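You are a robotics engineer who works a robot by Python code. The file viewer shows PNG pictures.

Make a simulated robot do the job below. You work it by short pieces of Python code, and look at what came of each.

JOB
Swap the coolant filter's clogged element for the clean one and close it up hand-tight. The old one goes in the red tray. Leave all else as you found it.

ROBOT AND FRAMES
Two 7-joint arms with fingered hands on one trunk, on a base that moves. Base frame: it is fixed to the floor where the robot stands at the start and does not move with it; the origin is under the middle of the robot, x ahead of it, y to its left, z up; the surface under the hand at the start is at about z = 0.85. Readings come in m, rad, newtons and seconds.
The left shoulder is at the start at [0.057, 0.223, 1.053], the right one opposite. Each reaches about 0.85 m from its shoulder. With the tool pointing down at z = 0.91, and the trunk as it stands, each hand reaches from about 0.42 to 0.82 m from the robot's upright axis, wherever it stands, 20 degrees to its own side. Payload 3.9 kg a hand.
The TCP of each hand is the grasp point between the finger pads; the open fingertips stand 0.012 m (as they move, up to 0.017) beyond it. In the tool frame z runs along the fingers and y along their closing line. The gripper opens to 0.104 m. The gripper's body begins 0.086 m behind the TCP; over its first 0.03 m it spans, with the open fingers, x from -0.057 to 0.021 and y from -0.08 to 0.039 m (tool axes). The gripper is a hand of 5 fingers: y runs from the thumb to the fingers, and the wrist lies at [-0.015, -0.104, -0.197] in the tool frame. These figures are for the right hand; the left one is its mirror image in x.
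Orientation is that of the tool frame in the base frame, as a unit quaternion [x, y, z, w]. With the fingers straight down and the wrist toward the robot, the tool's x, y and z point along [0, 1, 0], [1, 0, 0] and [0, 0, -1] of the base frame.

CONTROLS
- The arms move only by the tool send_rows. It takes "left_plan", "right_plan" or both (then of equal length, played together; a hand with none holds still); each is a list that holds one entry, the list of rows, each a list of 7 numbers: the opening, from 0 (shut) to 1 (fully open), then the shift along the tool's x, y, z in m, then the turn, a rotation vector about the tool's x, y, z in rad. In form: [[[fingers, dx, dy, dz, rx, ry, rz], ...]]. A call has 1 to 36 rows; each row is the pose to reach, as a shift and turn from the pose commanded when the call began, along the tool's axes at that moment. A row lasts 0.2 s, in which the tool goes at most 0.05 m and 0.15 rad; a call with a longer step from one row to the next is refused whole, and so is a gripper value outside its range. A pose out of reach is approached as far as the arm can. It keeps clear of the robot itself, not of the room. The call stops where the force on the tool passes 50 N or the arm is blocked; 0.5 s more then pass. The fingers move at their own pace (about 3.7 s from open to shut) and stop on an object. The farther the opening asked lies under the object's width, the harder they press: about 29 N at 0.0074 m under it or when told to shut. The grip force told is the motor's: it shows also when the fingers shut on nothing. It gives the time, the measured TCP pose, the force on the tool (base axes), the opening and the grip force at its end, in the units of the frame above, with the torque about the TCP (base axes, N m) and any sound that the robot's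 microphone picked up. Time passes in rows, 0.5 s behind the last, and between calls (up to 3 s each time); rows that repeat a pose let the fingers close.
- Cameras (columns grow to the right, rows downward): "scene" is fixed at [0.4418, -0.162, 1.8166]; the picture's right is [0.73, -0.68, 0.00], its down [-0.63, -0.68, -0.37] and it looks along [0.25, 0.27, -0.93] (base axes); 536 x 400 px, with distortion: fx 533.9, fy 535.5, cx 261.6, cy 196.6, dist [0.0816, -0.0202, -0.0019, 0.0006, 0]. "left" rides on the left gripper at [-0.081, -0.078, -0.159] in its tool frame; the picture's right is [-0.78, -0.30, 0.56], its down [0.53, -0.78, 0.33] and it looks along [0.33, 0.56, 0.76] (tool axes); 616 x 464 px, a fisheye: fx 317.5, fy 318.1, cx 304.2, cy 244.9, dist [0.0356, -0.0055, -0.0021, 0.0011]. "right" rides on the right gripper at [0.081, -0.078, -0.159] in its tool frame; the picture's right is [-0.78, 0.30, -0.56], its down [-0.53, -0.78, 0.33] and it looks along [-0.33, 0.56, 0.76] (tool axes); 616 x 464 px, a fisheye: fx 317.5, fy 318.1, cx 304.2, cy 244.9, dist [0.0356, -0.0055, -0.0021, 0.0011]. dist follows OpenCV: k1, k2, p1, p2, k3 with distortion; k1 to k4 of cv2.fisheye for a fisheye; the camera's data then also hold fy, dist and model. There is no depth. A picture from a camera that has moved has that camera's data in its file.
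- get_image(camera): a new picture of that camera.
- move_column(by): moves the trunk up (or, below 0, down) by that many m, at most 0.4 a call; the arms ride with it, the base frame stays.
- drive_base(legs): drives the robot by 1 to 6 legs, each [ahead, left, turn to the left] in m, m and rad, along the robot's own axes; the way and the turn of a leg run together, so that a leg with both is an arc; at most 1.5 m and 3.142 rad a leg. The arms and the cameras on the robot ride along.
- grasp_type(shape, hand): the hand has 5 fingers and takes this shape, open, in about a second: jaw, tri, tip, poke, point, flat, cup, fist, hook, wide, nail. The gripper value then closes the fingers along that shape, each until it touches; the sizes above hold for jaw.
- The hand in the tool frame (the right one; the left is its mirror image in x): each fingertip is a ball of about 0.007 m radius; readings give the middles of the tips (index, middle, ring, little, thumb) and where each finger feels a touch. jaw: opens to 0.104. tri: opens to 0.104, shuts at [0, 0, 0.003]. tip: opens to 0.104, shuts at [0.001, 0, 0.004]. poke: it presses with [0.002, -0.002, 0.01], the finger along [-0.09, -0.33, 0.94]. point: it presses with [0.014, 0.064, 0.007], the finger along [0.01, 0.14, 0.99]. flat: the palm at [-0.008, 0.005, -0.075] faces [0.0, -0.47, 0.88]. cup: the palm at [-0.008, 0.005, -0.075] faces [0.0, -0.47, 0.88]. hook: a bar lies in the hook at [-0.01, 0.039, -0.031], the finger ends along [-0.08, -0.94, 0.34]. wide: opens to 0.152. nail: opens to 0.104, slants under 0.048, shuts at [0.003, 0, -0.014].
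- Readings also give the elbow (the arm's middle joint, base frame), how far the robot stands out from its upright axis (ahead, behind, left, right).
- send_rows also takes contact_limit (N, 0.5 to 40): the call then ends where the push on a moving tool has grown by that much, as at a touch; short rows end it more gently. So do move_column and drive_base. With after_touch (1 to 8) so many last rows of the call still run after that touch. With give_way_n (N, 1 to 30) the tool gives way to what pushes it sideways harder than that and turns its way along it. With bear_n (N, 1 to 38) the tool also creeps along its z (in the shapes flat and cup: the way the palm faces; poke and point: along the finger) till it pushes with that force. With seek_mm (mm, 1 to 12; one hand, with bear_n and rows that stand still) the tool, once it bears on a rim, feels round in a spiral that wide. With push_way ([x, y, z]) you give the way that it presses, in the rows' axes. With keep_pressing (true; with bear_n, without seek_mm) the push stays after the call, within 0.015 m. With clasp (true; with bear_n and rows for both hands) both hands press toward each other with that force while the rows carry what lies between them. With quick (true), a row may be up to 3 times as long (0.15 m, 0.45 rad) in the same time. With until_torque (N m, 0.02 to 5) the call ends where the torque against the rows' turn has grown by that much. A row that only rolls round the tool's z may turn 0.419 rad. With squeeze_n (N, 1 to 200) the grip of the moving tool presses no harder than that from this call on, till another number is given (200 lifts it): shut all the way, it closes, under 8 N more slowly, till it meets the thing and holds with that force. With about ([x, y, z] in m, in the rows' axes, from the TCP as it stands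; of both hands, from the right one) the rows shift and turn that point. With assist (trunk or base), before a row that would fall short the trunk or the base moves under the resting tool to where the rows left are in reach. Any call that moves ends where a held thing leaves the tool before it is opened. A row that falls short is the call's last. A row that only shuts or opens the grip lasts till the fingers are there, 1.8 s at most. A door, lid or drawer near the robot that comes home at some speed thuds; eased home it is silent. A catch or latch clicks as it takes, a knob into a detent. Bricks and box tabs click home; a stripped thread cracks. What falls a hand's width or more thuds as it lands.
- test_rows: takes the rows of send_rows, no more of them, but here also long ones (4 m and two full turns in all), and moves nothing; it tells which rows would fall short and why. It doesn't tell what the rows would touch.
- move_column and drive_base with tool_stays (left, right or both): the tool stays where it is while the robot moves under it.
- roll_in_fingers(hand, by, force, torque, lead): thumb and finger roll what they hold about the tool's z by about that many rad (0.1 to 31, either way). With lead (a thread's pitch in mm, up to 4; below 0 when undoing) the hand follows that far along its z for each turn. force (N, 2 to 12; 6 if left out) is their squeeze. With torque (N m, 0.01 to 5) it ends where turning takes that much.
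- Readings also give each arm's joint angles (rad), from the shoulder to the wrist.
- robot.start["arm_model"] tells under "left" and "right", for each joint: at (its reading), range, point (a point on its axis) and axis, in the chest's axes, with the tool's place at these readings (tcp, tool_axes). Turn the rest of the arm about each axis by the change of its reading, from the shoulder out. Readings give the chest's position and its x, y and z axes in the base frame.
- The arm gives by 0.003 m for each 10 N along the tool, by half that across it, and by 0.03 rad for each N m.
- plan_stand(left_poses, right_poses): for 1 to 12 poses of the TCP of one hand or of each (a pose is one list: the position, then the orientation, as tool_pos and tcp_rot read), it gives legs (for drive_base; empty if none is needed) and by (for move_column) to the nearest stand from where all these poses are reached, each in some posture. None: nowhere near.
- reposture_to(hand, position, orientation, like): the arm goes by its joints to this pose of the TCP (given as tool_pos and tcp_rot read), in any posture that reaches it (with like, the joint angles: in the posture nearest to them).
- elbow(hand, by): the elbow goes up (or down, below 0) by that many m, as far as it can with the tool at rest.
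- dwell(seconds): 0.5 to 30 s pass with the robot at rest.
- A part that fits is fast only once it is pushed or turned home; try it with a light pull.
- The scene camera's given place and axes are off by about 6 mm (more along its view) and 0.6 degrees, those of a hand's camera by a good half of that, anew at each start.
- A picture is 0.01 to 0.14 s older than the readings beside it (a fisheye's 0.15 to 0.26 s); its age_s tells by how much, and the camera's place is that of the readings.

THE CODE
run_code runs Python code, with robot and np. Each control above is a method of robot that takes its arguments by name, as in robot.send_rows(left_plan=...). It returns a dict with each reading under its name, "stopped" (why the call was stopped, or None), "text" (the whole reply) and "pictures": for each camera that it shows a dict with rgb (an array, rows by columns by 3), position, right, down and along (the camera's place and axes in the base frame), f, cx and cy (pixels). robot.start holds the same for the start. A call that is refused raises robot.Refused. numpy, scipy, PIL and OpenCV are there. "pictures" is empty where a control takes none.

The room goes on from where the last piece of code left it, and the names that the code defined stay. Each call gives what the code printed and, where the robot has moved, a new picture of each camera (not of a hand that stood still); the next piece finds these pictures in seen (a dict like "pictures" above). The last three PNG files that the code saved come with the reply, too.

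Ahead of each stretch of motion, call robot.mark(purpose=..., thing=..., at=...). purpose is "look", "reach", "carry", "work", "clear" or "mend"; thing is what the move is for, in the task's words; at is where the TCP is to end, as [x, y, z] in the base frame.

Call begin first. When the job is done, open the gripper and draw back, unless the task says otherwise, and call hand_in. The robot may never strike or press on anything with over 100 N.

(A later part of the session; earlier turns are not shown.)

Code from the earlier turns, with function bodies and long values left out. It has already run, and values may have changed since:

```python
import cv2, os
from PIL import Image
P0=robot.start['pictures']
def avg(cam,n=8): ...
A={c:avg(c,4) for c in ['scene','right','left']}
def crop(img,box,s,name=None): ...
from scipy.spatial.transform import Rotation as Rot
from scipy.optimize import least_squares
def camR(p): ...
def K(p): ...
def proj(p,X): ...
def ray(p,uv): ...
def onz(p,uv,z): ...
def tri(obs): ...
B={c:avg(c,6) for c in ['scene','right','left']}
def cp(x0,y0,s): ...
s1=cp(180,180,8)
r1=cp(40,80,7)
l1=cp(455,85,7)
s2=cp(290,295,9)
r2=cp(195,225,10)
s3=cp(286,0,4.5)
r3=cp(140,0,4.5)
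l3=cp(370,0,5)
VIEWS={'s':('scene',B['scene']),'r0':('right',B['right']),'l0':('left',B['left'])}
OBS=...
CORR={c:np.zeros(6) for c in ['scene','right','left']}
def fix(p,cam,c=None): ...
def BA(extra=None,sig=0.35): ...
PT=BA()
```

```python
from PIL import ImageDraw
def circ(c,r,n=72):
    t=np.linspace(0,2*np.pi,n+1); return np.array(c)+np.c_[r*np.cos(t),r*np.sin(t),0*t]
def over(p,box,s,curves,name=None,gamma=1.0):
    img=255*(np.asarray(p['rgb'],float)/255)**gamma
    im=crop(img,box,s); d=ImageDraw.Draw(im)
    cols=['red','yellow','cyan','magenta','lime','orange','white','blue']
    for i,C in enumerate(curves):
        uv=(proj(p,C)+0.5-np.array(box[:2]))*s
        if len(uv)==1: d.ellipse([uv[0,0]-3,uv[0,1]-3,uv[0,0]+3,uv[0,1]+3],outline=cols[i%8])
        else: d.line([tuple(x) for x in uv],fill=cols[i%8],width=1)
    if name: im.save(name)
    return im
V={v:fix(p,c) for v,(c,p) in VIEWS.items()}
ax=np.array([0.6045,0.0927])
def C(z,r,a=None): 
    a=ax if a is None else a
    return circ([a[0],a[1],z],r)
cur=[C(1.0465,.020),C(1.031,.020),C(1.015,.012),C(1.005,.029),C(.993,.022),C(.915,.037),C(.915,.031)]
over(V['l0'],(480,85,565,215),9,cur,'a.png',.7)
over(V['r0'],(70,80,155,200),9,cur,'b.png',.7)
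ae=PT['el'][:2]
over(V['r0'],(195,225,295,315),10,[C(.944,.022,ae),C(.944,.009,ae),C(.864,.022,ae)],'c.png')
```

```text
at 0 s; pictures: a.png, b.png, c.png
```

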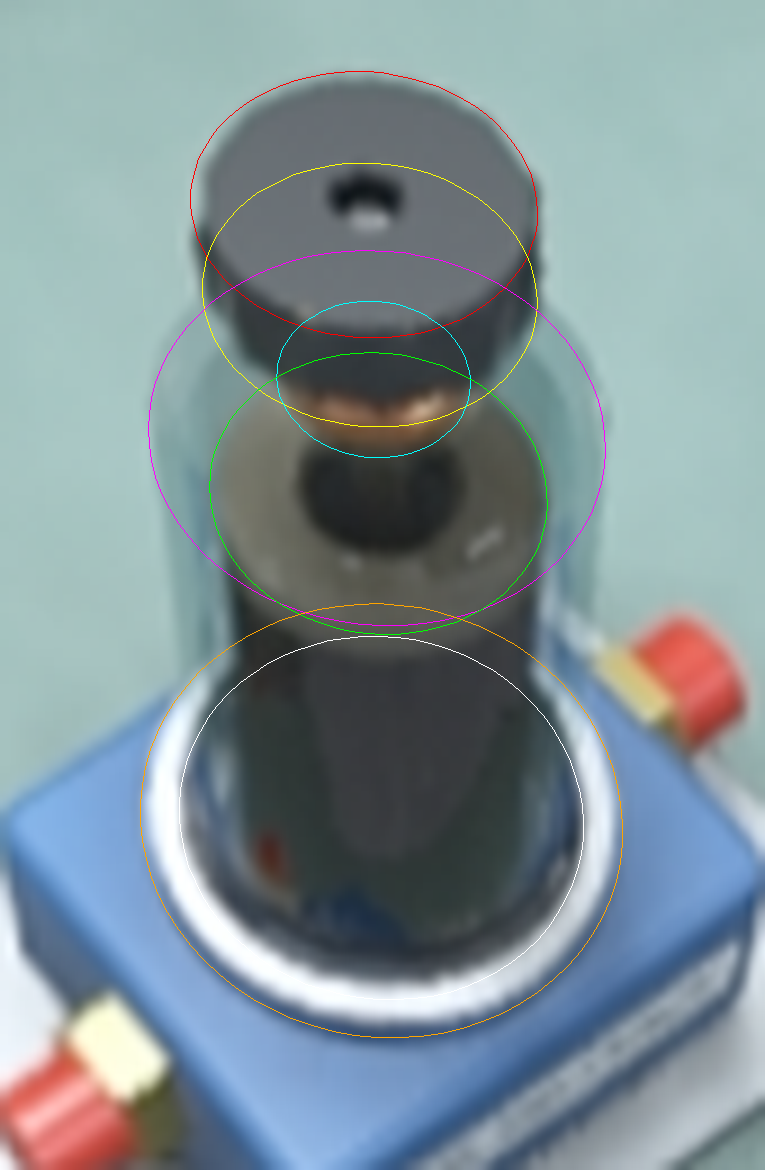

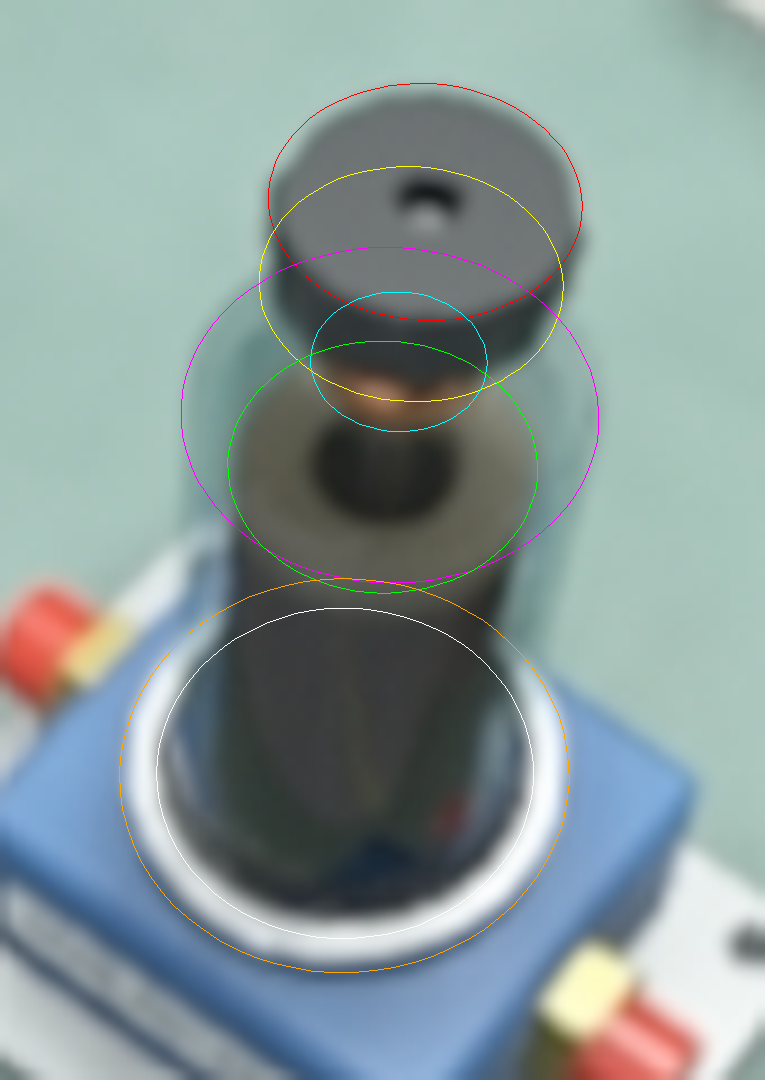

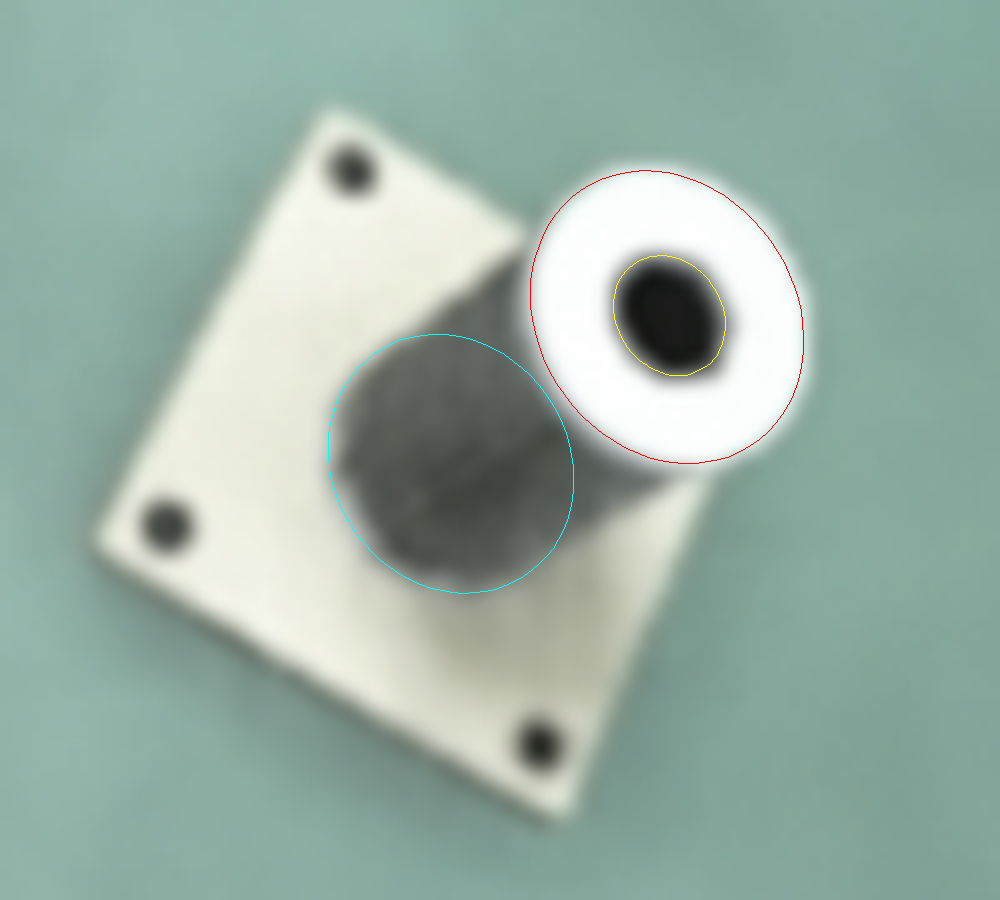

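```python
R0=np.array([[0,1,0],[1,0,0],[0,0,-1.]]).T
def Rd(yaw,pitch=0): # yaw about base z (deg); pitch>0 leans the fingers forward
    return Rot.from_euler('z',yaw,degrees=True).as_matrix()@Rot.from_euler('y',-pitch,degrees=True).as_matrix()@R0
S=dict(robot.start)
def upd(r):
    S.update({k:v for k,v in r.items() if k!='pictures'}); return r
def pose(h): return np.array(S[h+'_tool_pos'],float),Rot.from_quat(S[h+'_tcp_rot']).as_matrix()
def row(h,g,p,R):
    p0,Rc=pose(h)
    return [float(g),*map(float,Rc.T@(np.array(p)-p0)),*map(float,Rot.from_matrix(Rc.T@R).as_rotvec())]
def test(h,poses):
    r=robot.test_rows(**{h+'_plan':[[row(h,1,p,R) for p,R in poses]]})
    return r['text']
for yaw in [0,-30,-50]:
    print('L',yaw,test('left',[([.605,.093,1.10],Rd(yaw)),([.605,.093,.97],Rd(yaw)),([.605,.093,1.14],Rd(yaw)),([.67,.53,1.0],Rd(yaw+40)),([.67,.53,.92],Rd(yaw+40)),([.603,-.166,1.1],Rd(yaw)),([.603,-.166,.92],Rd(yaw)),([.58,.27,.875],Rd(yaw))]))
for yaw in [0,30,50,70]:
    print('R',yaw,test('right',[([.605,.093,1.10],Rd(yaw)),([.605,.093,.99],Rd(yaw)),([.605,.093,1.16],Rd(yaw)),([.5,-.4,1.14],Rd(0))]))
print(onz(V['s'],[cp(80,0,8)(*x) for x in [(85,230),(555,700),(985,365)]],.895))
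print(onz(V['s'],[cp(80,0,8)(*x) for x in [(535,30),(585,770),(995,460)]],.857))
print('table edge',onz(V['s'],[(0,130),(215,385),(60,38)],.857))
```

```text
L 0 left hand would fall short: row 6, 7, 8 (row 6: the arm would meet the other arm; short by 0.077 m and 0.087 rad; another posture of the arm reaches the last pose; with assist the robot looks for a place from which the rows are in reach)
left fingertips at the last pose, as now bent (base frame): [[0.639, 0.263, 0.872], [0.64, 0.28, 0.871], [0.641, 0.297, 0.875], [0.637, 0.312, 0.894], [0.522, 0.269, 0.873]]
L -30 left hand would fall short: row 7, 8 (row 7: the arm would meet the other arm; short by 0.165 m and 0.0 rad; another posture of the arm reaches the last pose; with assist the robot looks for a place from which the rows are in reach)
left fingertips at the last pose, as now bent (base frame): [[0.628, 0.235, 0.872], [0.637, 0.249, 0.871], [0.646, 0.263, 0.875], [0.651, 0.278, 0.894], [0.529, 0.299, 0.873]]
L -50 every row is in reach
left fingertips at the last pose, as now bent (base frame): [[0.613, 0.221, 0.872], [0.627, 0.231, 0.871], [0.641, 0.241, 0.875], [0.65, 0.253, 0.894], [0.543, 0.314, 0.873]]
R 0 every row is in reach
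right fingertips at the last pose, as now bent (base frame): [[0.558, -0.396, 1.138], [0.559, -0.413, 1.137], [0.559, -0.43, 1.141], [0.557, -0.445, 1.16], [0.441, -0.402, 1.139]]
R 30 every row is in reach
right fingertips at the last pose, as now bent (base frame): [[0.558, -0.396, 1.138], [0.559, -0.413, 1.137], [0.559, -0.43, 1.141], [0.557, -0.445, 1.16], [0.441, -0.402, 1.139]]
R 50 every row is in reach
right fingertips at the last pose, as now bent (base frame): [[0.558, -0.396, 1.138], [0.559, -0.413, 1.137], [0.559, -0.43, 1.141], [0.557, -0.445, 1.16], [0.441, -0.402, 1.139]]
R 70 right hand would fall short: row 3 (row 3: the arm is stretched; short by 0.031 m and 0.0 rad; another posture of the arm reaches the last pose; with assist the robot looks for a place from which the rows are in reach)
right fingertips at the last pose, as now bent (base frame): [[0.558, -0.396, 1.138], [0.559, -0.413, 1.137], [0.559, -0.43, 1.141], [0.557, -0.445, 1.16], [0.441, -0.402, 1.139]]
[[0.6781 0.6367 0.895 ]
 [0.6793 0.4424 0.895 ]
 [0.8248 0.4463 0.895 ]]
[[0.8206 0.6408 0.857 ]
 [0.6818 0.4455 0.857 ]
 [0.8228 0.4464 0.857 ]]
table edge [[ 0.407   0.5869  0.857 ]
 [ 0.4067 -0.0729  0.857 ]
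 [ 0.6248  0.6918  0.857 ]]
at 0 s; pictures: scene
```

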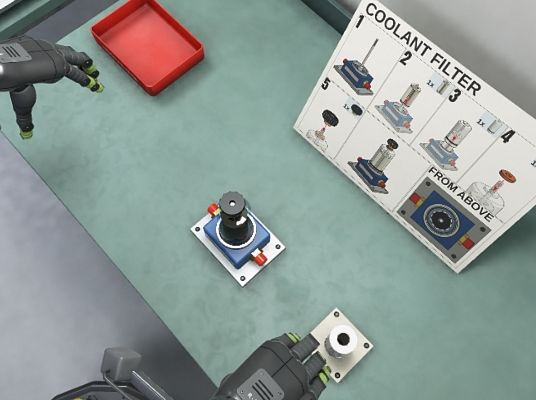

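```python
from scipy.spatial.transform import Slerp
G={'left':1.0,'right':1.0}
def path(h,wps,step=0.04,rstep=0.12,blend=0.05,n=None,ease=True):
    """wps: list of (pos,R or None,g or None). rounded polyline, eased timing -> list of (g,p,R)"""
    p0,Rc=pose(h); P=[p0];Rs=[Rc];gs=[G[h]]
    for p,R,g in wps:
        P.append(np.array(p,float));Rs.append(Rs[-1] if R is None else R);gs.append(gs[-1] if g is None else g)
    P=np.array(P); RR=Rot.from_matrix(Rs)
    L=np.array([max(np.linalg.norm(P[i+1]-P[i]),(RR[i].inv()*RR[i+1]).magnitude()*step/rstep,1e-5) for i in range(len(P)-1)])
    s=np.r_[0,np.cumsum(L)]; sl=Slerp(s,RR)
    lin=lambda u:np.array([np.interp(u,s,P[:,k]) for k in range(3)])
    def pos(u):
        for i in range(1,len(P)-1):
            b=min(blend,L[i-1]/2,L[i]/2)
            if abs(u-s[i])<b:
                t=(u-s[i]+b)/(2*b); return (1-t)**2*lin(s[i]-b)+2*t*(1-t)*P[i]+t*t*lin(s[i]+b)
        return lin(u)
    def prof(n):
        w=np.ones(n)
        if ease and n>=4: w[0]=w[-1]=.35; w[1]=w[-2]=.75
        return w
    if n is None:
        n=1
        while prof(n).sum()*step<s[-1]: n+=1
    w=prof(n); U=np.clip(np.cumsum(w)/w.sum()*s[-1],0,s[-1])
    return [(float(np.interp(u,s,gs)),pos(u),sl(u).as_matrix()) for u in U]
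def rep(r,hs):
    print('t',r.get('time_s'),'stopped:',r['stopped'])
    for h in hs:
        p,R=pose(h); e=Rot.from_matrix(R@R0.T).as_euler('ZYX',degrees=True)
        print(h,p,'ypr',np.round(e,2),'F',r[h+'_force'],'T',r[h+'_torque'],'gap',r[h+'_finger_gap'],'grip',r[h+'_grip_force'])
    known=set(robot.start.keys())
    for k in r:
        if k not in known: print('  ',k,':',r[k])
def send(left=None,right=None,**kw):
    a={};hs=[]
    for h,pl in (('left',left),('right',right)):
        if pl is not None: a[h+'_plan']=[[row(h,*x) for x in pl]]; hs.append(h)
    r=upd(robot.send_rows(**a,**kw))
    for h in hs: G[h]=a[h+'_plan'][0][-1][0]
    rep(r,hs); return r
def go(h,wps,step=0.04,blend=0.05,n=None,ease=True,**kw):
    return send(**{h:path(h,wps,step=step,blend=blend,n=n,ease=ease)},**kw)
def raw(h,rows,**kw):
    r=upd(robot.send_rows(**{h+'_plan':[[list(map(float,x)) for x in rows]]},**kw)); G[h]=rows[-1][0]; rep(r,[h]); return r
print(test('left',[([.605,.093,1.13],Rd(-40)),([.73,.51,1.0],Rd(20)),([.73,.51,.92],Rd(20))]))
robot.mark(purpose='reach',thing='filter knob',at=[0.6045,0.0925,1.043])
r=upd(robot.grasp_type(shape='tip',hand='left')); print(r['left_fingertips'])
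r=go('left',[([.6045,.0925,1.125],Rd(-40),.66),([.6045,.0925,1.085],None,.62)],blend=.03)
print(r['text'])
```

```text
left hand would fall short: row 2, 3 (row 2: the arm is stretched; short by 0.027 m and 0.07 rad; another posture of the arm reaches the last pose; with assist the robot looks for a place from which the rows are in reach)
left fingertips at the last pose, as now bent (base frame): [[0.787, 0.523, 0.918], [0.782, 0.54, 0.917], [0.777, 0.556, 0.921], [0.769, 0.569, 0.94], [0.675, 0.489, 0.919]]
[[-0.0007, 0.0572, 0.0014], [0.0097, -0.0028, -0.0424], [0.0246, -0.0069, -0.052], [0.0374, -0.0075, -0.055], [0.0002, -0.0594, 0.0027]]
t 4.2 stopped: None
left [0.6056 0.0904 1.0856] ypr [-40.05  -0.3    0.11] F [0.4, -0.1, 0.6] T [-0.02, 0.02, -0.02] gap 0.0661 grip 0.0
   left joints allow a turn about the tool's z of : [1.047, -2.094]
time_s: 4.2
left_tool_pos: [0.6056, 0.0904, 1.0856]
left_tcp_rot: [0.906, 0.422, 0.002, 0.002]
left_force: [0.4, -0.1, 0.6]
left_torque: [-0.02, 0.02, -0.02]
left_finger_gap: 0.0661
left_grip_force: 0.0
left_shape: tip
left_fingertips: [[0.0005, 0.0386, 0.0038], [0.0093, -0.0024, -0.0468], [0.025, -0.0067, -0.0548], [0.0371, -0.0077, -0.0615], [0.0003, -0.039, 0.003]]
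left_joint angles: [1.888, 0.435, -1.035, 1.274, 1.429, -1.539, 0.134]
left_elbow: [0.3576, 0.3461, 1.1105]
right_tool_pos: [0.4611, -0.1347, 1.1668]
right_tcp_rot: [0.708, 0.707, -0.001, -0.002]
right_force: [0.1, -0.3, -0.1]
right_torque: [0.0, 0.02, 0.03]
right_finger_gap: 0.1038
right_grip_force: 0.1
right_shape: jaw
right_fingertips: [[0.0057, 0.0577, 0.0031], [-0.0107, 0.0584, 0.0046], [-0.0278, 0.0591, 0.0005], [-0.0428, 0.0571, -0.0188], [0.0001, -0.0592, 0.0023]]
right_joint angles: [2.147, 0.567, -1.025, 1.74, 1.433, -2.012, 1.089]
right_elbow: [0.3155, -0.3857, 1.1791]
left joints allow a turn about the tool's z of: [1.047, -2.094]
trunk travel left (down, up): [-0.177, 0.214]
robot x, y, heading: [0.0019, -0.0004, -0.003]
stands out: [0.663, 0.422, 0.426, 0.462]
chest position: [0.0203, -0.0013, 1.0597]
chest axes: [[0.9863, 0.0, -0.1649], [0.0, 1.0, 0.0001], [0.1649, -0.0001, 0.9863]]
at 4 s; pictures: scene, left
```

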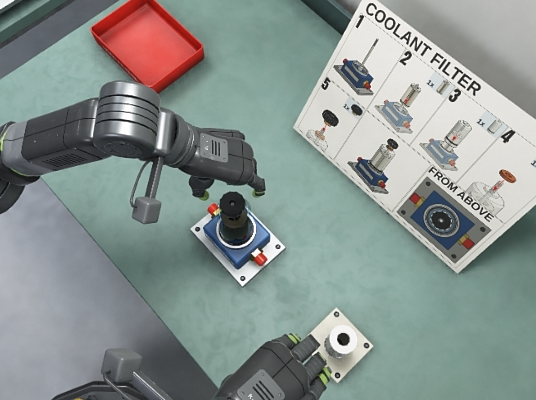

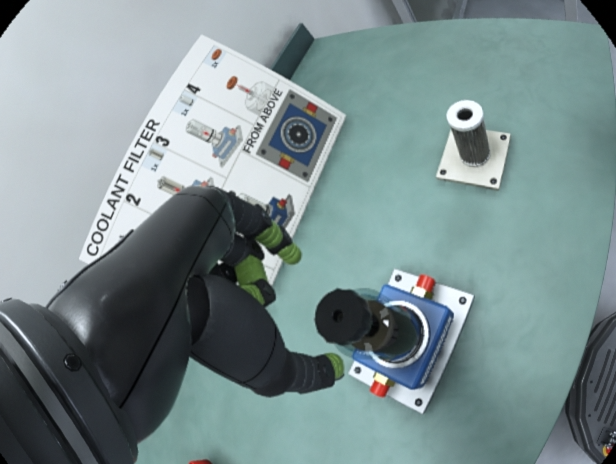

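```python
def avg(cam,n=4):
    ims=[]
    for i in range(n):
        p=robot.get_image(camera=cam)['pictures'][cam]; ims.append(p['rgb'].astype(float))
    p=dict(p); p['rgb']=np.mean(ims,0); return p
VIEWS['l1']=('left',avg('left')); sc1=avg('scene'); ri1=avg('right')
S1=dict(S)
def tips(h,St=None):
    St=S if St is None else St
    return np.array(St[h+'_tool_pos'])+np.array(St[h+'_fingertips'])@Rot.from_quat(St[h+'_tcp_rot']).as_matrix().T
def ball(p,c,r=.007):
    v=c-p['position']; v/=np.linalg.norm(v); a=np.cross(v,[0,0,1.]);a/=np.linalg.norm(a);b=np.cross(v,a)
    t=np.linspace(0,2*np.pi,40)[:,None]; return c+r*(a*np.cos(t)+b*np.sin(t))
p=fix(VIEWS['l1'][1],'left'); T=tips('left')
over(p,(265,230,485,420),5,[PT[k] for k in PT]+[ball(p,T[0]),ball(p,T[4])],'a.png',.7)
over(p,(250,80,520,200),5,[PT[k] for k in PT],'b.png')
p=fix(sc1,'scene'); i1=over(p,(180,160,280,240),7,[ball(p,T[0]),ball(p,T[4])],None,.7)
p=fix(ri1,'right'); i2=over(p,(70,20,190,130),5,[ball(p,T[0]),ball(p,T[4]),PT['knob']],None,.7)
def hcat(ims,name):
    W=sum(i.width for i in ims);H=max(i.height for i in ims);o=Image.new('RGB',(W,H));x=0
    for i in ims:o.paste(i,(x,0));x+=i.width
    o.save(name)
hcat([i1,i2],'c.png')
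```

```text
at 4 s; pictures: a.png, b.png, c.png
```

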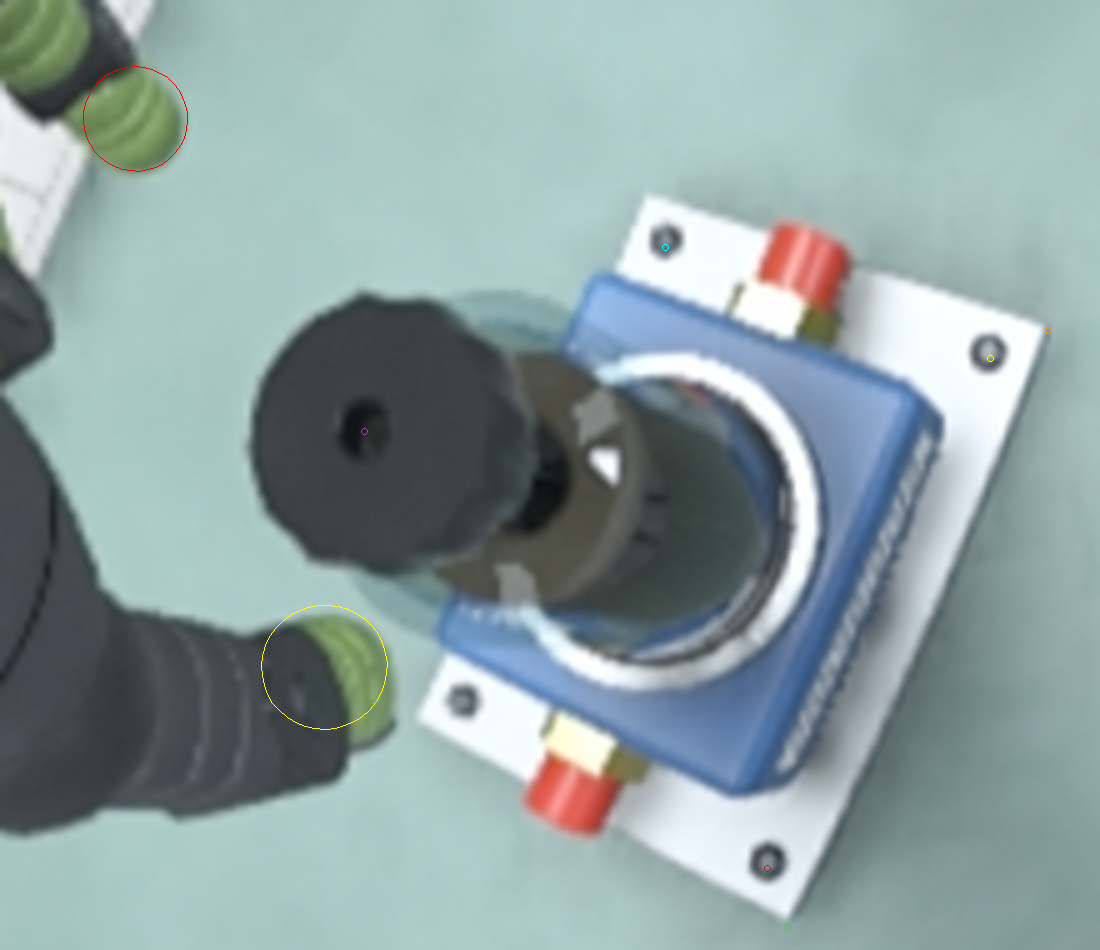

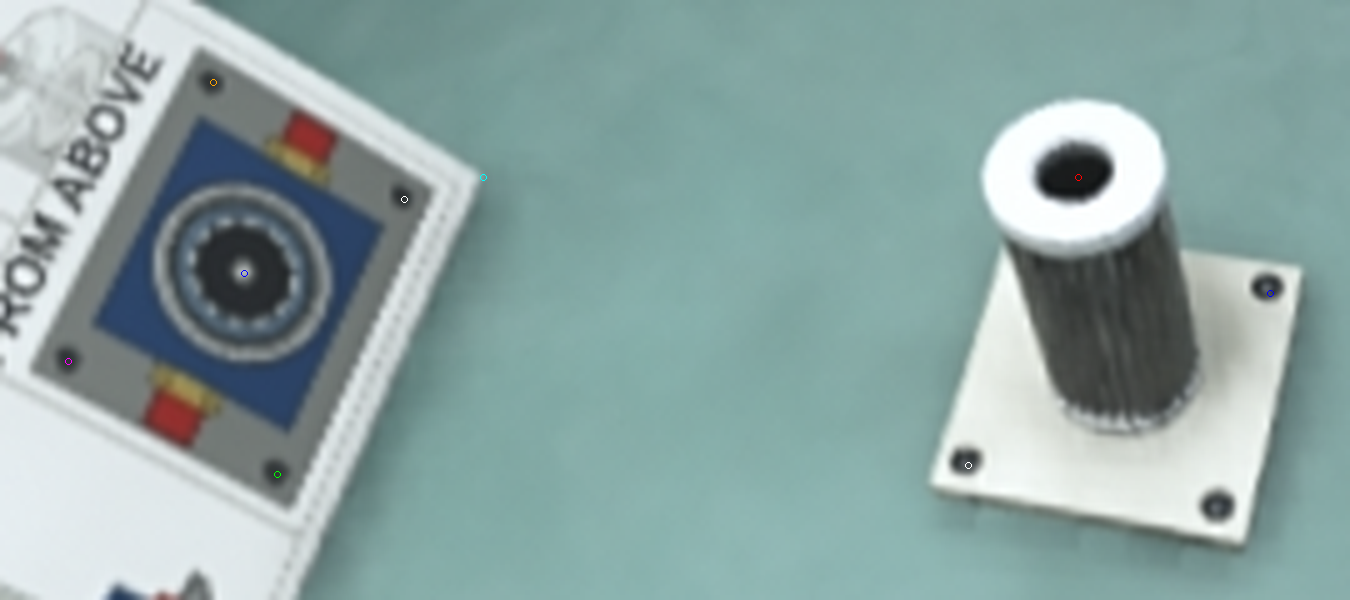

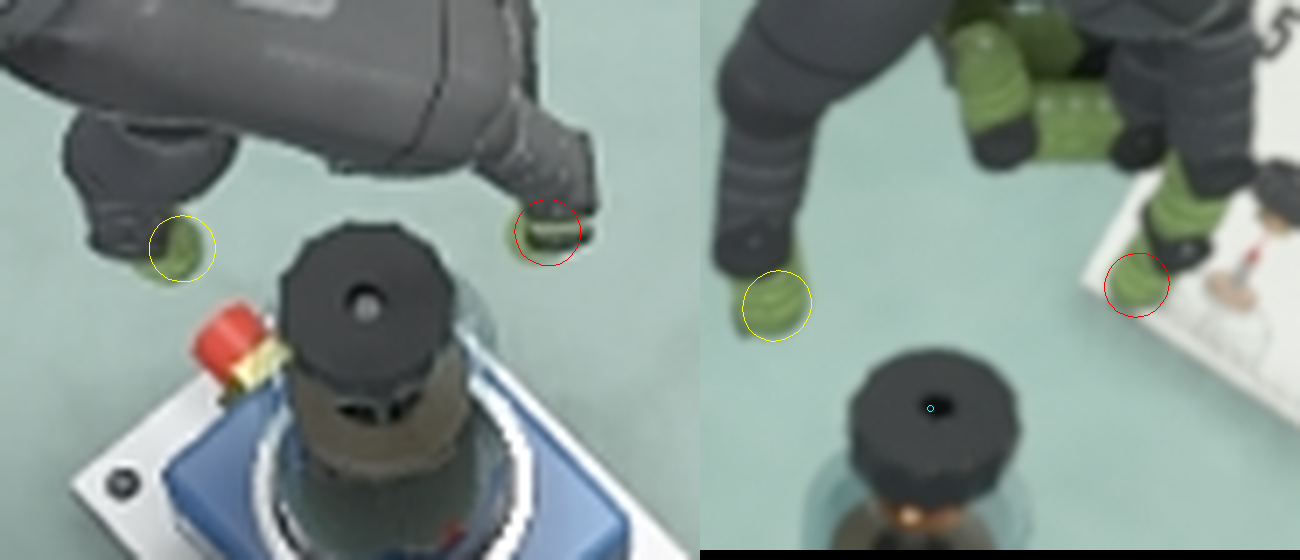

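```python
a=cp(265,230,5); b=cp(250,80,5)
for k,uv in {'fFR':a(666,240),'fNR':a(988,352),'fNL':a(768,861),'knob':a(363,429),'cNL':a(790,921),'cNR':a(1049,326),
 'a3':b(211,80),'a4':b(402,196),'a1':b(67,360),'a2':b(276,471),'a5':b(243,270),'cardBR':b(481,174),'el':b(1075,171),'sFL':b(966,461),'sNR':b(1267,287),'sNL':b(1217,506)}.items(): OBS[k]['l1']=uv
OBS['fFL']={'l0':l1(114,768),'l1':a(463,701)}
DV={}
def BA(extra=None,sig=0.25,show=True):
    names=[k for k,o in OBS.items() if len(o)>1]
    X0=np.array([tri([(VIEWS[v][1],uv) for v,uv in OBS[k].items()])[0] for k in names])
    cams=['scene','right','left']; vs=list(VIEWS); nv=len(vs)
    pri=np.array([[.004,.004,.007,.007,.007,.007],[.002,.002,.003,.004,.004,.004],[.002,.002,.003,.004,.004,.004]])
    pv=np.array([.0004]*3+[.002]*3)
    idx={v:[i for i,k in enumerate(names) if v in OBS[k]] for v in vs}
    uvs={v:np.array([OBS[names[i]][v] for i in idx[v]]) for v in vs}
    def un(x): return x[:18].reshape(3,6),x[18:18+6*nv].reshape(-1,6),x[18+6*nv:].reshape(-1,3)
    def views(C,D): return {v:fix(VIEWS[v][1],None,C[cams.index(VIEWS[v][0])]+D[i]) for i,v in enumerate(vs)}
    def f(x):
        C,D,X=un(x); V=views(C,D)
        r=[(C/pri).ravel(),(D/pv).ravel()]
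        for v in vs: r.append(((proj(V[v],X[idx[v]])-uvs[v])/sig).ravel())
        if extra: r.append(extra(dict(zip(names,X)),V))
        return np.concatenate(r)
    s=least_squares(f,np.r_[np.zeros(18+6*nv),X0.ravel()],x_scale=1e-3)
    C,D,X=un(s.x)
    for i,c in enumerate(cams): CORR[c]=C[i]
    sd=un(np.sqrt(np.diag(np.linalg.inv(s.jac.T@s.jac))))[2]
    print('cost',2*s.cost,len(s.fun)-len(s.x));print(C);print(D)
    PT=dict(zip(names,X))
    if show:
        for k,e in zip(names,sd): print(k,PT[k],e)
    return PT,views(C,D)
def ex(P,V):
    z=[P[k][2] for k in ['fNL','fNR','fFR','fFL']]; z2=[P[k][2] for k in ['sFL','sNR','sNL']]
    c=np.mean([P[k] for k in ['fNL','fNR','fFR','fFL']],0)
    return np.r_[np.diff(z)/.0001,np.diff(z2)/.0001,(P['cardBL'][2]-P['cardBR'][2])/.0005,(c-P['knob'])[:2]/.0003]
PT,V=BA(ex)
```

```text
cost 37.444621753184784 80
[[-0.002   0.0011 -0.0026  0.0018  0.0042  0.0001]
 [ 0.0014 -0.0016 -0.0011  0.003  -0.001  -0.0002]
 [ 0.001   0.0002  0.0034  0.0013 -0.0015  0.002 ]]
[[-0.      0.     -0.      0.0002  0.0003  0.    ]
 [ 0.0001 -0.0001 -0.      0.0007 -0.0003 -0.    ]
 [ 0.0001  0.0001  0.0002 -0.0001 -0.0003  0.0013]
 [-0.     -0.0001 -0.0001  0.0004 -0.0001 -0.0008]]
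fNL [0.5613 0.1555 0.8637] [0.0021 0.0013 0.0036]
fNR [0.5613 0.0282 0.8637] [0.0021 0.0012 0.0036]
fFR [0.6488 0.0282 0.8637] [0.0025 0.0014 0.0036]
knob [0.6051 0.0916 1.0451] [0.0022 0.0012 0.0027]
cNL [0.5505 0.1658 0.8623] [0.0021 0.0014 0.0037]
cNR [0.5506 0.0175 0.862 ] [0.002  0.0012 0.0037]
sFL [ 0.6413 -0.1311  0.8603] [0.0025 0.0018 0.0037]
sNR [ 0.5696 -0.2026  0.8603] [0.0022 0.0021 0.0037]
sNL [ 0.5695 -0.1312  0.8602] [0.0022 0.0017 0.0037]
el [ 0.6038 -0.1682  0.9431] [0.0023 0.0019 0.0032]
cardBL [0.8459 0.1913 0.8578] [0.0037 0.0019 0.0039]
cardBR [ 0.8547 -0.2273  0.8579] [0.0038 0.0026 0.0039]
a1 [ 0.903  -0.0831  0.9478] [0.004  0.0021 0.0033]
a2 [ 0.8621 -0.0839  0.8795] [0.0038 0.002  0.0037]
a3 [ 0.9053 -0.1999  0.9485] [0.0041 0.0025 0.0034]
a4 [ 0.8655 -0.2006  0.8786] [0.0039 0.0025 0.0038]
a5 [ 0.8847 -0.1423  0.9131] [0.004  0.0023 0.0035]
fFL [0.6491 0.1554 0.8637] [0.0025 0.0015 0.0036]
at 4 s; pictures: none, as the robot has not moved
```

```python
ax=np.array([.6048,.0918])
r=go('left',[([ax[0],ax[1],1.0422],Rd(-40),.5)],step=.015)
l2=avg('left'); ri=avg('right'); T=tips('left')
p=fix(l2,'left'); i1=over(p,(240,230,400,400),5,[ball(p,T[0]),ball(p,T[4]),C(1.045,.019),C(1.033,.019),(T[0]+T[4])/2*[1,1,0]+[0,0,1.045]],None,.6)
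p=fix(ri,'right'); i2=over(p,(80,60,160,140),8,[ball(p,T[0]),ball(p,T[4]),C(1.045,.019),C(1.033,.019)],None,.6)
hcat([i1,i2],'c.png'); print(T)
```

```text
t 5.3 stopped: None
left [0.6054 0.0944 1.0409] ypr [-39.95   0.16   0.2 ] F [-0.4, 0.7, 0.4] T [0.03, -0.02, 0.01] gap 0.0499 grip 0.0
   left joints allow a turn about the tool's z of : [1.222, -2.269]
[[0.631  0.073  1.0366]
 [0.6087 0.1046 1.0879]
 [0.6163 0.1176 1.0958]
 [0.6222 0.1263 1.1031]
 [0.5802 0.1156 1.0379]]
at 5 s; pictures: scene, left, c.png
```

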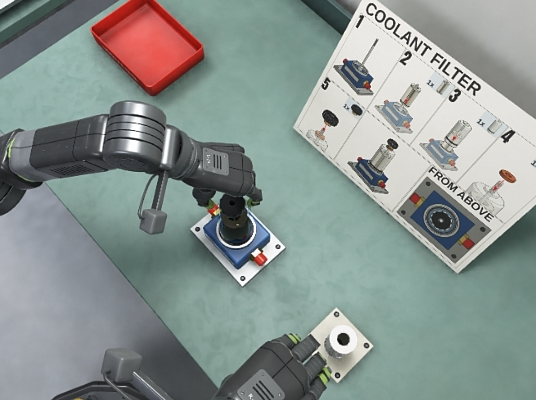

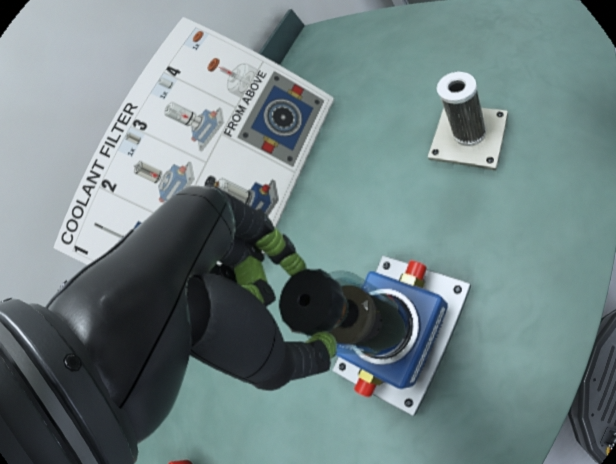

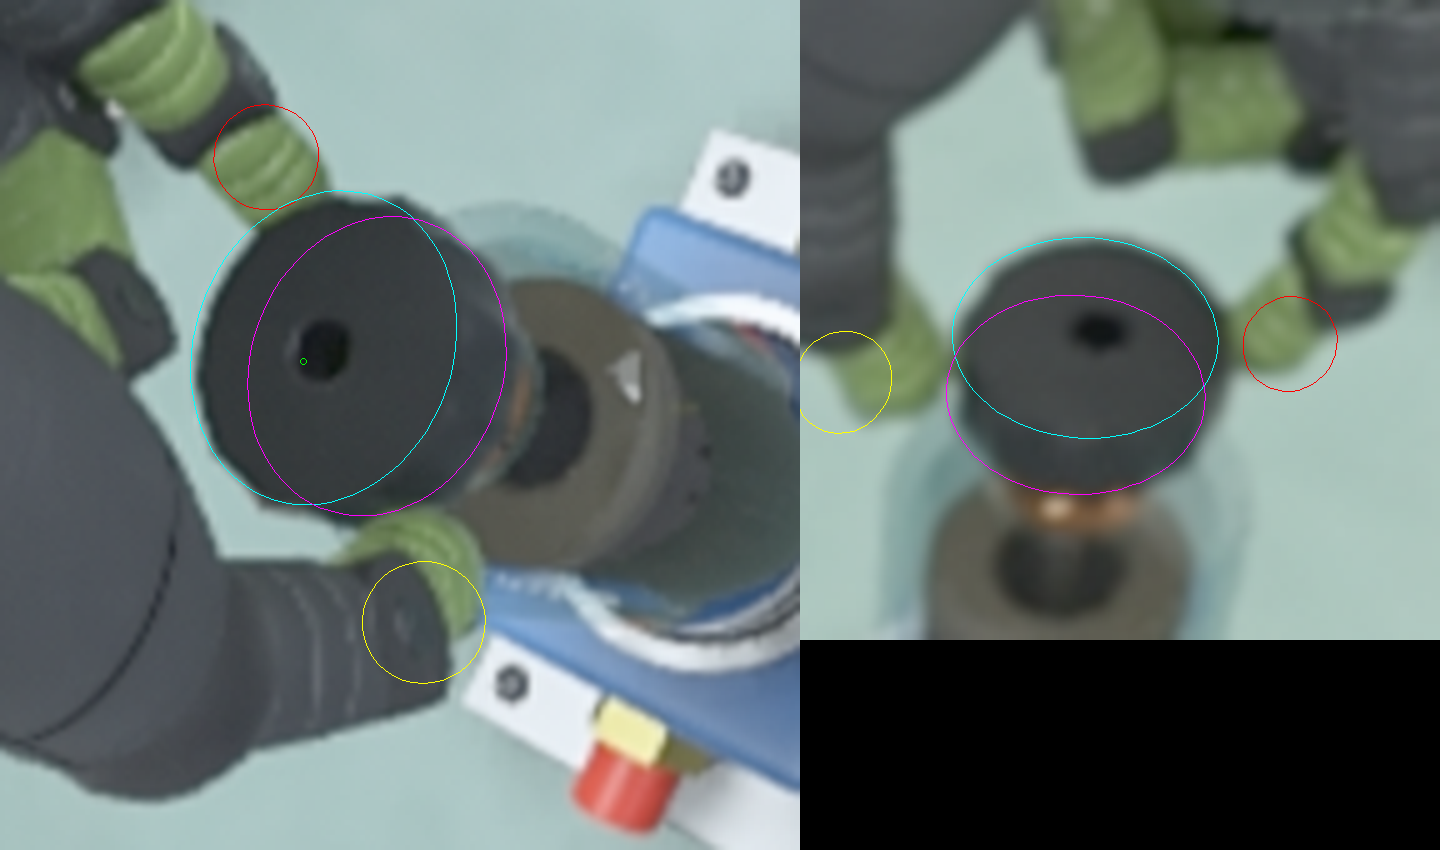

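```python
r=robot.get_image(camera='left'); print(r['text'], r.keys())
HE={}
for h in ['left','right']:
    Rt=Rot.from_quat(robot.start[h+'_tcp_rot']).as_matrix()
    HE[h]=(Rt.T@(P0[h]['position']-np.array(robot.start[h+'_tool_pos'])), camR(P0[h])@Rt)
print(HE)
def cam2tool(h,p):
    Rt=camR(p).T@HE[h][1]; return p['position']-Rt@HE[h][0],Rt
def ypr(R): return np.round(Rot.from_matrix(R@R0.T).as_euler('ZYX',degrees=True),2)
for p in [VIEWS['l1'][1],l2,seen['left'],r['pictures']['left']]:
    q,R=cam2tool('left',p); print(q,ypr(R),p['age_s'])
l2=avg('left'); ri=avg('right'); T=tips('left')
p=fix(l2,'left'); i1=over(p,(240,230,400,400),5,[ball(p,T[0]),ball(p,T[4]),C(1.045,.019),C(1.033,.019),(T[0]+T[4])/2*[1,1,0]+[0,0,1.045]],None,.6)
p=fix(ri,'right'); i2=over(p,(80,60,160,140),8,[ball(p,T[0]),ball(p,T[4]),C(1.045,.019),C(1.033,.019)],None,.6)
hcat([i1,i2],'c.png'); print(S['text'])
```

```text
taken dict_keys(['stopped', 'text', 'taken', 'pictures'])
{'left': (array([-0.0817, -0.0783, -0.1574]), array([[-0.7763, -0.2961,  0.5565],
       [ 0.535 , -0.7763,  0.3332],
       [ 0.3334,  0.5564,  0.7611]])), 'right': (array([ 0.0808, -0.0779, -0.1593]), array([[-0.7744,  0.2967, -0.5589],
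       [-0.536 , -0.777 ,  0.3302],
       [-0.3363,  0.5552,  0.7607]]))}
[0.6059 0.0914 1.0863] [-39.96  -0.25   0.12] 0.198
[0.6042 0.0944 1.0431] [-40.05   0.22   0.19] 0.189
[0.6042 0.0944 1.0431] [-40.05   0.22   0.19] 0.189
[0.6042 0.0944 1.0431] [-40.05   0.22   0.19] 0.189
time_s: 5.3
left_tool_pos: [0.6054, 0.0944, 1.0409]
left_tcp_rot: [0.906, 0.423, 0.001, -0.002]
left_force: [-0.4, 0.7, 0.4]
left_torque: [0.03, -0.02, 0.01]
left_finger_gap: 0.0499
left_grip_force: 0.0
left_shape: tip
left_fingertips: [[0.0, 0.0334, 0.0042], [0.0101, -0.0041, -0.047], [0.025, -0.0067, -0.0548], [0.0355, -0.0078, -0.0621], [0.0001, -0.0329, 0.0031]]
left_joint angles: [1.798, 0.48, -1.045, 1.37, 1.395, -1.491, 0.161]
left_elbow: [0.3565, 0.358, 1.0836]
right_tool_pos: [0.4611, -0.1347, 1.1667]
right_tcp_rot: [0.708, 0.707, -0.001, -0.002]
right_force: [0.5, 0.5, -0.6]
right_torque: [0.03, 0.0, 0.0]
right_finger_gap: 0.1038
right_grip_force: 0.1
right_shape: jaw
right_fingertips: [[0.0057, 0.0577, 0.0031], [-0.0107, 0.0584, 0.0046], [-0.0278, 0.0591, 0.0005], [-0.0428, 0.0571, -0.0188], [0.0001, -0.0592, 0.0023]]
right_joint angles: [2.147, 0.567, -1.025, 1.74, 1.433, -2.012, 1.089]
right_elbow: [0.3155, -0.3857, 1.1791]
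left joints allow a turn about the tool's z of: [1.222, -2.269]
trunk travel left (down, up): [-0.177, 0.214]
robot x, y, heading: [0.0019, -0.0004, -0.003]
stands out: [0.663, 0.422, 0.439, 0.462]
chest position: [0.0204, -0.0012, 1.0597]
chest axes: [[0.9863, 0.0, -0.165], [0.0001, 1.0, 0.0001], [0.165, -0.0001, 0.9863]]
at 5 s; pictures: c.png
```

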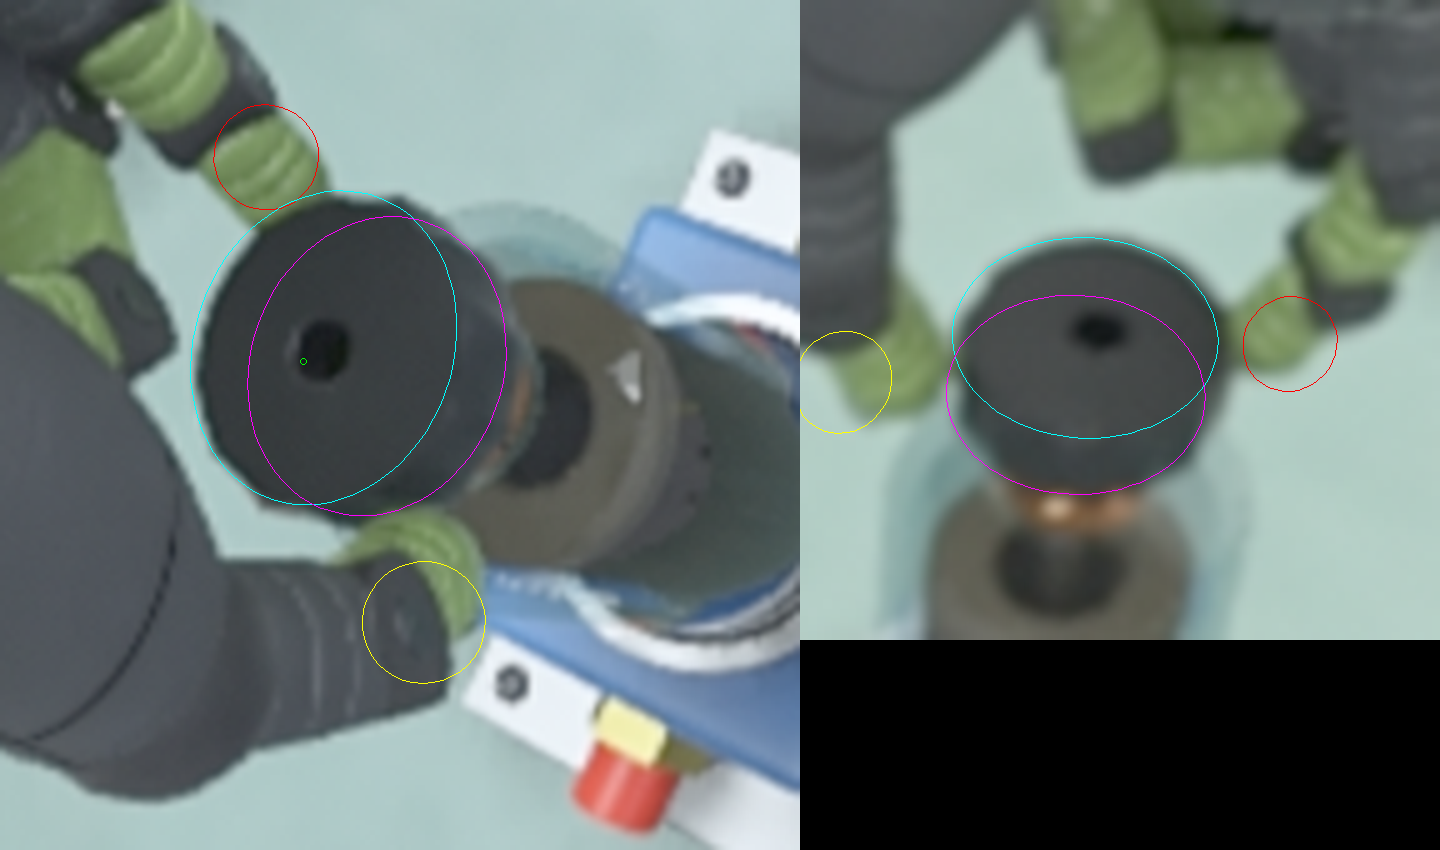

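```python
HE['left']=(np.array([-.081,-.078,-.159]),HE['left'][1]); HE['right']=(np.array([.081,-.078,-.159]),HE['right'][1])
print(cam2tool('left',l2)[0], cam2tool('right',ri)[0])
def rel(h,ds,gs,**kw):
    """rows as base-frame shifts"""
    p0,Rc=pose(h)
    if np.isscalar(gs): gs=[gs]*len(ds)
    return raw(h,[[g,*(Rc.T@np.array(d,float)),0,0,0] for d,g in zip(ds,gs)],**kw)
d=np.array([0,-.0024,.001])
r=rel('left',[d]*5,[.5,0,0,0,0],squeeze_n=22)
print(r['text'])
```

```text
[0.6035 0.0941 1.0415] [ 0.4617 -0.1358  1.1667]
t 7.9 stopped: None
left [0.6071 0.0929 1.0439] ypr [-39.84   0.26   0.25] F [4.3, 1.1, 0.2] T [-0.02, -0.03, 0.1] gap 0.0342 grip 21.9
   left_mean force : [2.84, 0.52, -0.18]
   left_touch : [[-0.0024, 0.0224, 0.0033], None, None, None, [-0.003, -0.0197, 0.0034]]
   right_mean force : [0.14, -0.01, -0.06]
   left joints allow a turn about the tool's z of : [1.222, -2.269]
time_s: 7.9
left_tool_pos: [0.6071, 0.0929, 1.0439]
left_tcp_rot: [0.906, 0.424, 0.001, -0.003]
left_force: [4.3, 1.1, 0.2]
left_mean force: [2.84, 0.52, -0.18]
left_torque: [-0.02, -0.03, 0.1]
left_finger_gap: 0.0342
left_grip_force: 21.9
left_shape: tip
left_fingertips: [[-0.0033, 0.0254, 0.0039], [0.0078, -0.0039, -0.0575], [0.0242, -0.0067, -0.0655], [0.0366, -0.0067, -0.07], [-0.0025, -0.0228, 0.0035]]
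left_touch: [[-0.0024, 0.0224, 0.0033], -, -, -, [-0.003, -0.0197, 0.0034]]
left_joint angles: [1.803, 0.475, -1.045, 1.365, 1.393, -1.494, 0.164]
left_elbow: [0.3555, 0.3581, 1.0815]
right_tool_pos: [0.4619, -0.1359, 1.1669]
right_tcp_rot: [0.708, 0.707, -0.001, -0.002]
right_force: [0.6, 0.7, 0.2]
right_mean force: [0.14, -0.01, -0.06]
right_torque: [0.03, -0.01, -0.01]
right_finger_gap: 0.1038
right_grip_force: 0.1
right_shape: jaw
right_fingertips: [[0.0057, 0.0577, 0.0031], [-0.0107, 0.0584, 0.0046], [-0.0278, 0.0591, 0.0005], [-0.0428, 0.0571, -0.0188], [0.0001, -0.0592, 0.0023]]
right_joint angles: [2.147, 0.567, -1.025, 1.742, 1.435, -2.014, 1.091]
right_elbow: [0.3155, -0.3857, 1.1791]
left joints allow a turn about the tool's z of: [1.222, -2.269]
trunk travel left (down, up): [-0.177, 0.214]
robot x, y, heading: [0.002, -0.0004, -0.003]
stands out: [0.664, 0.422, 0.438, 0.462]
chest position: [0.0213, 0.0, 1.0598]
chest axes: [[0.9861, 0.0002, -0.1659], [-0.0002, 1.0, -0.0002], [0.1659, 0.0002, 0.9861]]
at 8 s; pictures: scene, left
```

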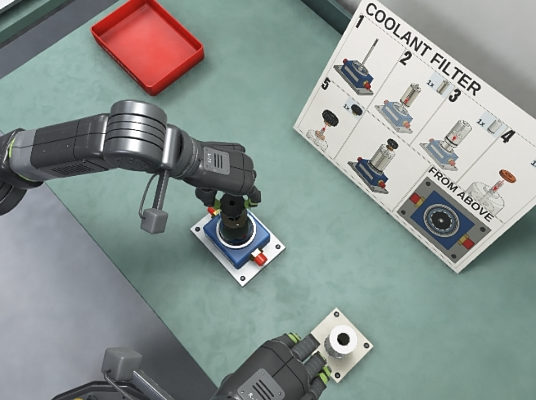

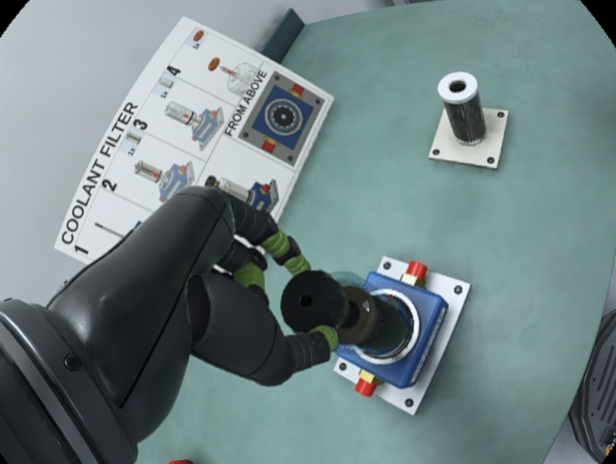

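```python
l3_=avg('left'); ri=avg('right'); T=tips('left'); print(T[[0,4]],(T[0]+T[4])/2, cam2tool('left',l3_)[0])
p=fix(l3_,'left'); i1=over(p,(240,230,400,400),5,[ball(p,T[0]),ball(p,T[4]),C(1.045,.019),C(1.033,.019),(T[0]+T[4])/2*[1,1,0]+[0,0,1.045]],None,.6)
p=fix(ri,'right'); i2=over(p,(80,60,160,140),8,[ball(p,T[0]),ball(p,T[4]),C(1.045,.019),C(1.033,.019)],None,.6)
hcat([i1,i2],'c.png')
```

```text
[[0.6245 0.0741 1.0399]
 [0.588  0.1056 1.0405]] [0.6062 0.0899 1.0402] [0.6053 0.0929 1.0425]
at 8 s; pictures: c.png
```

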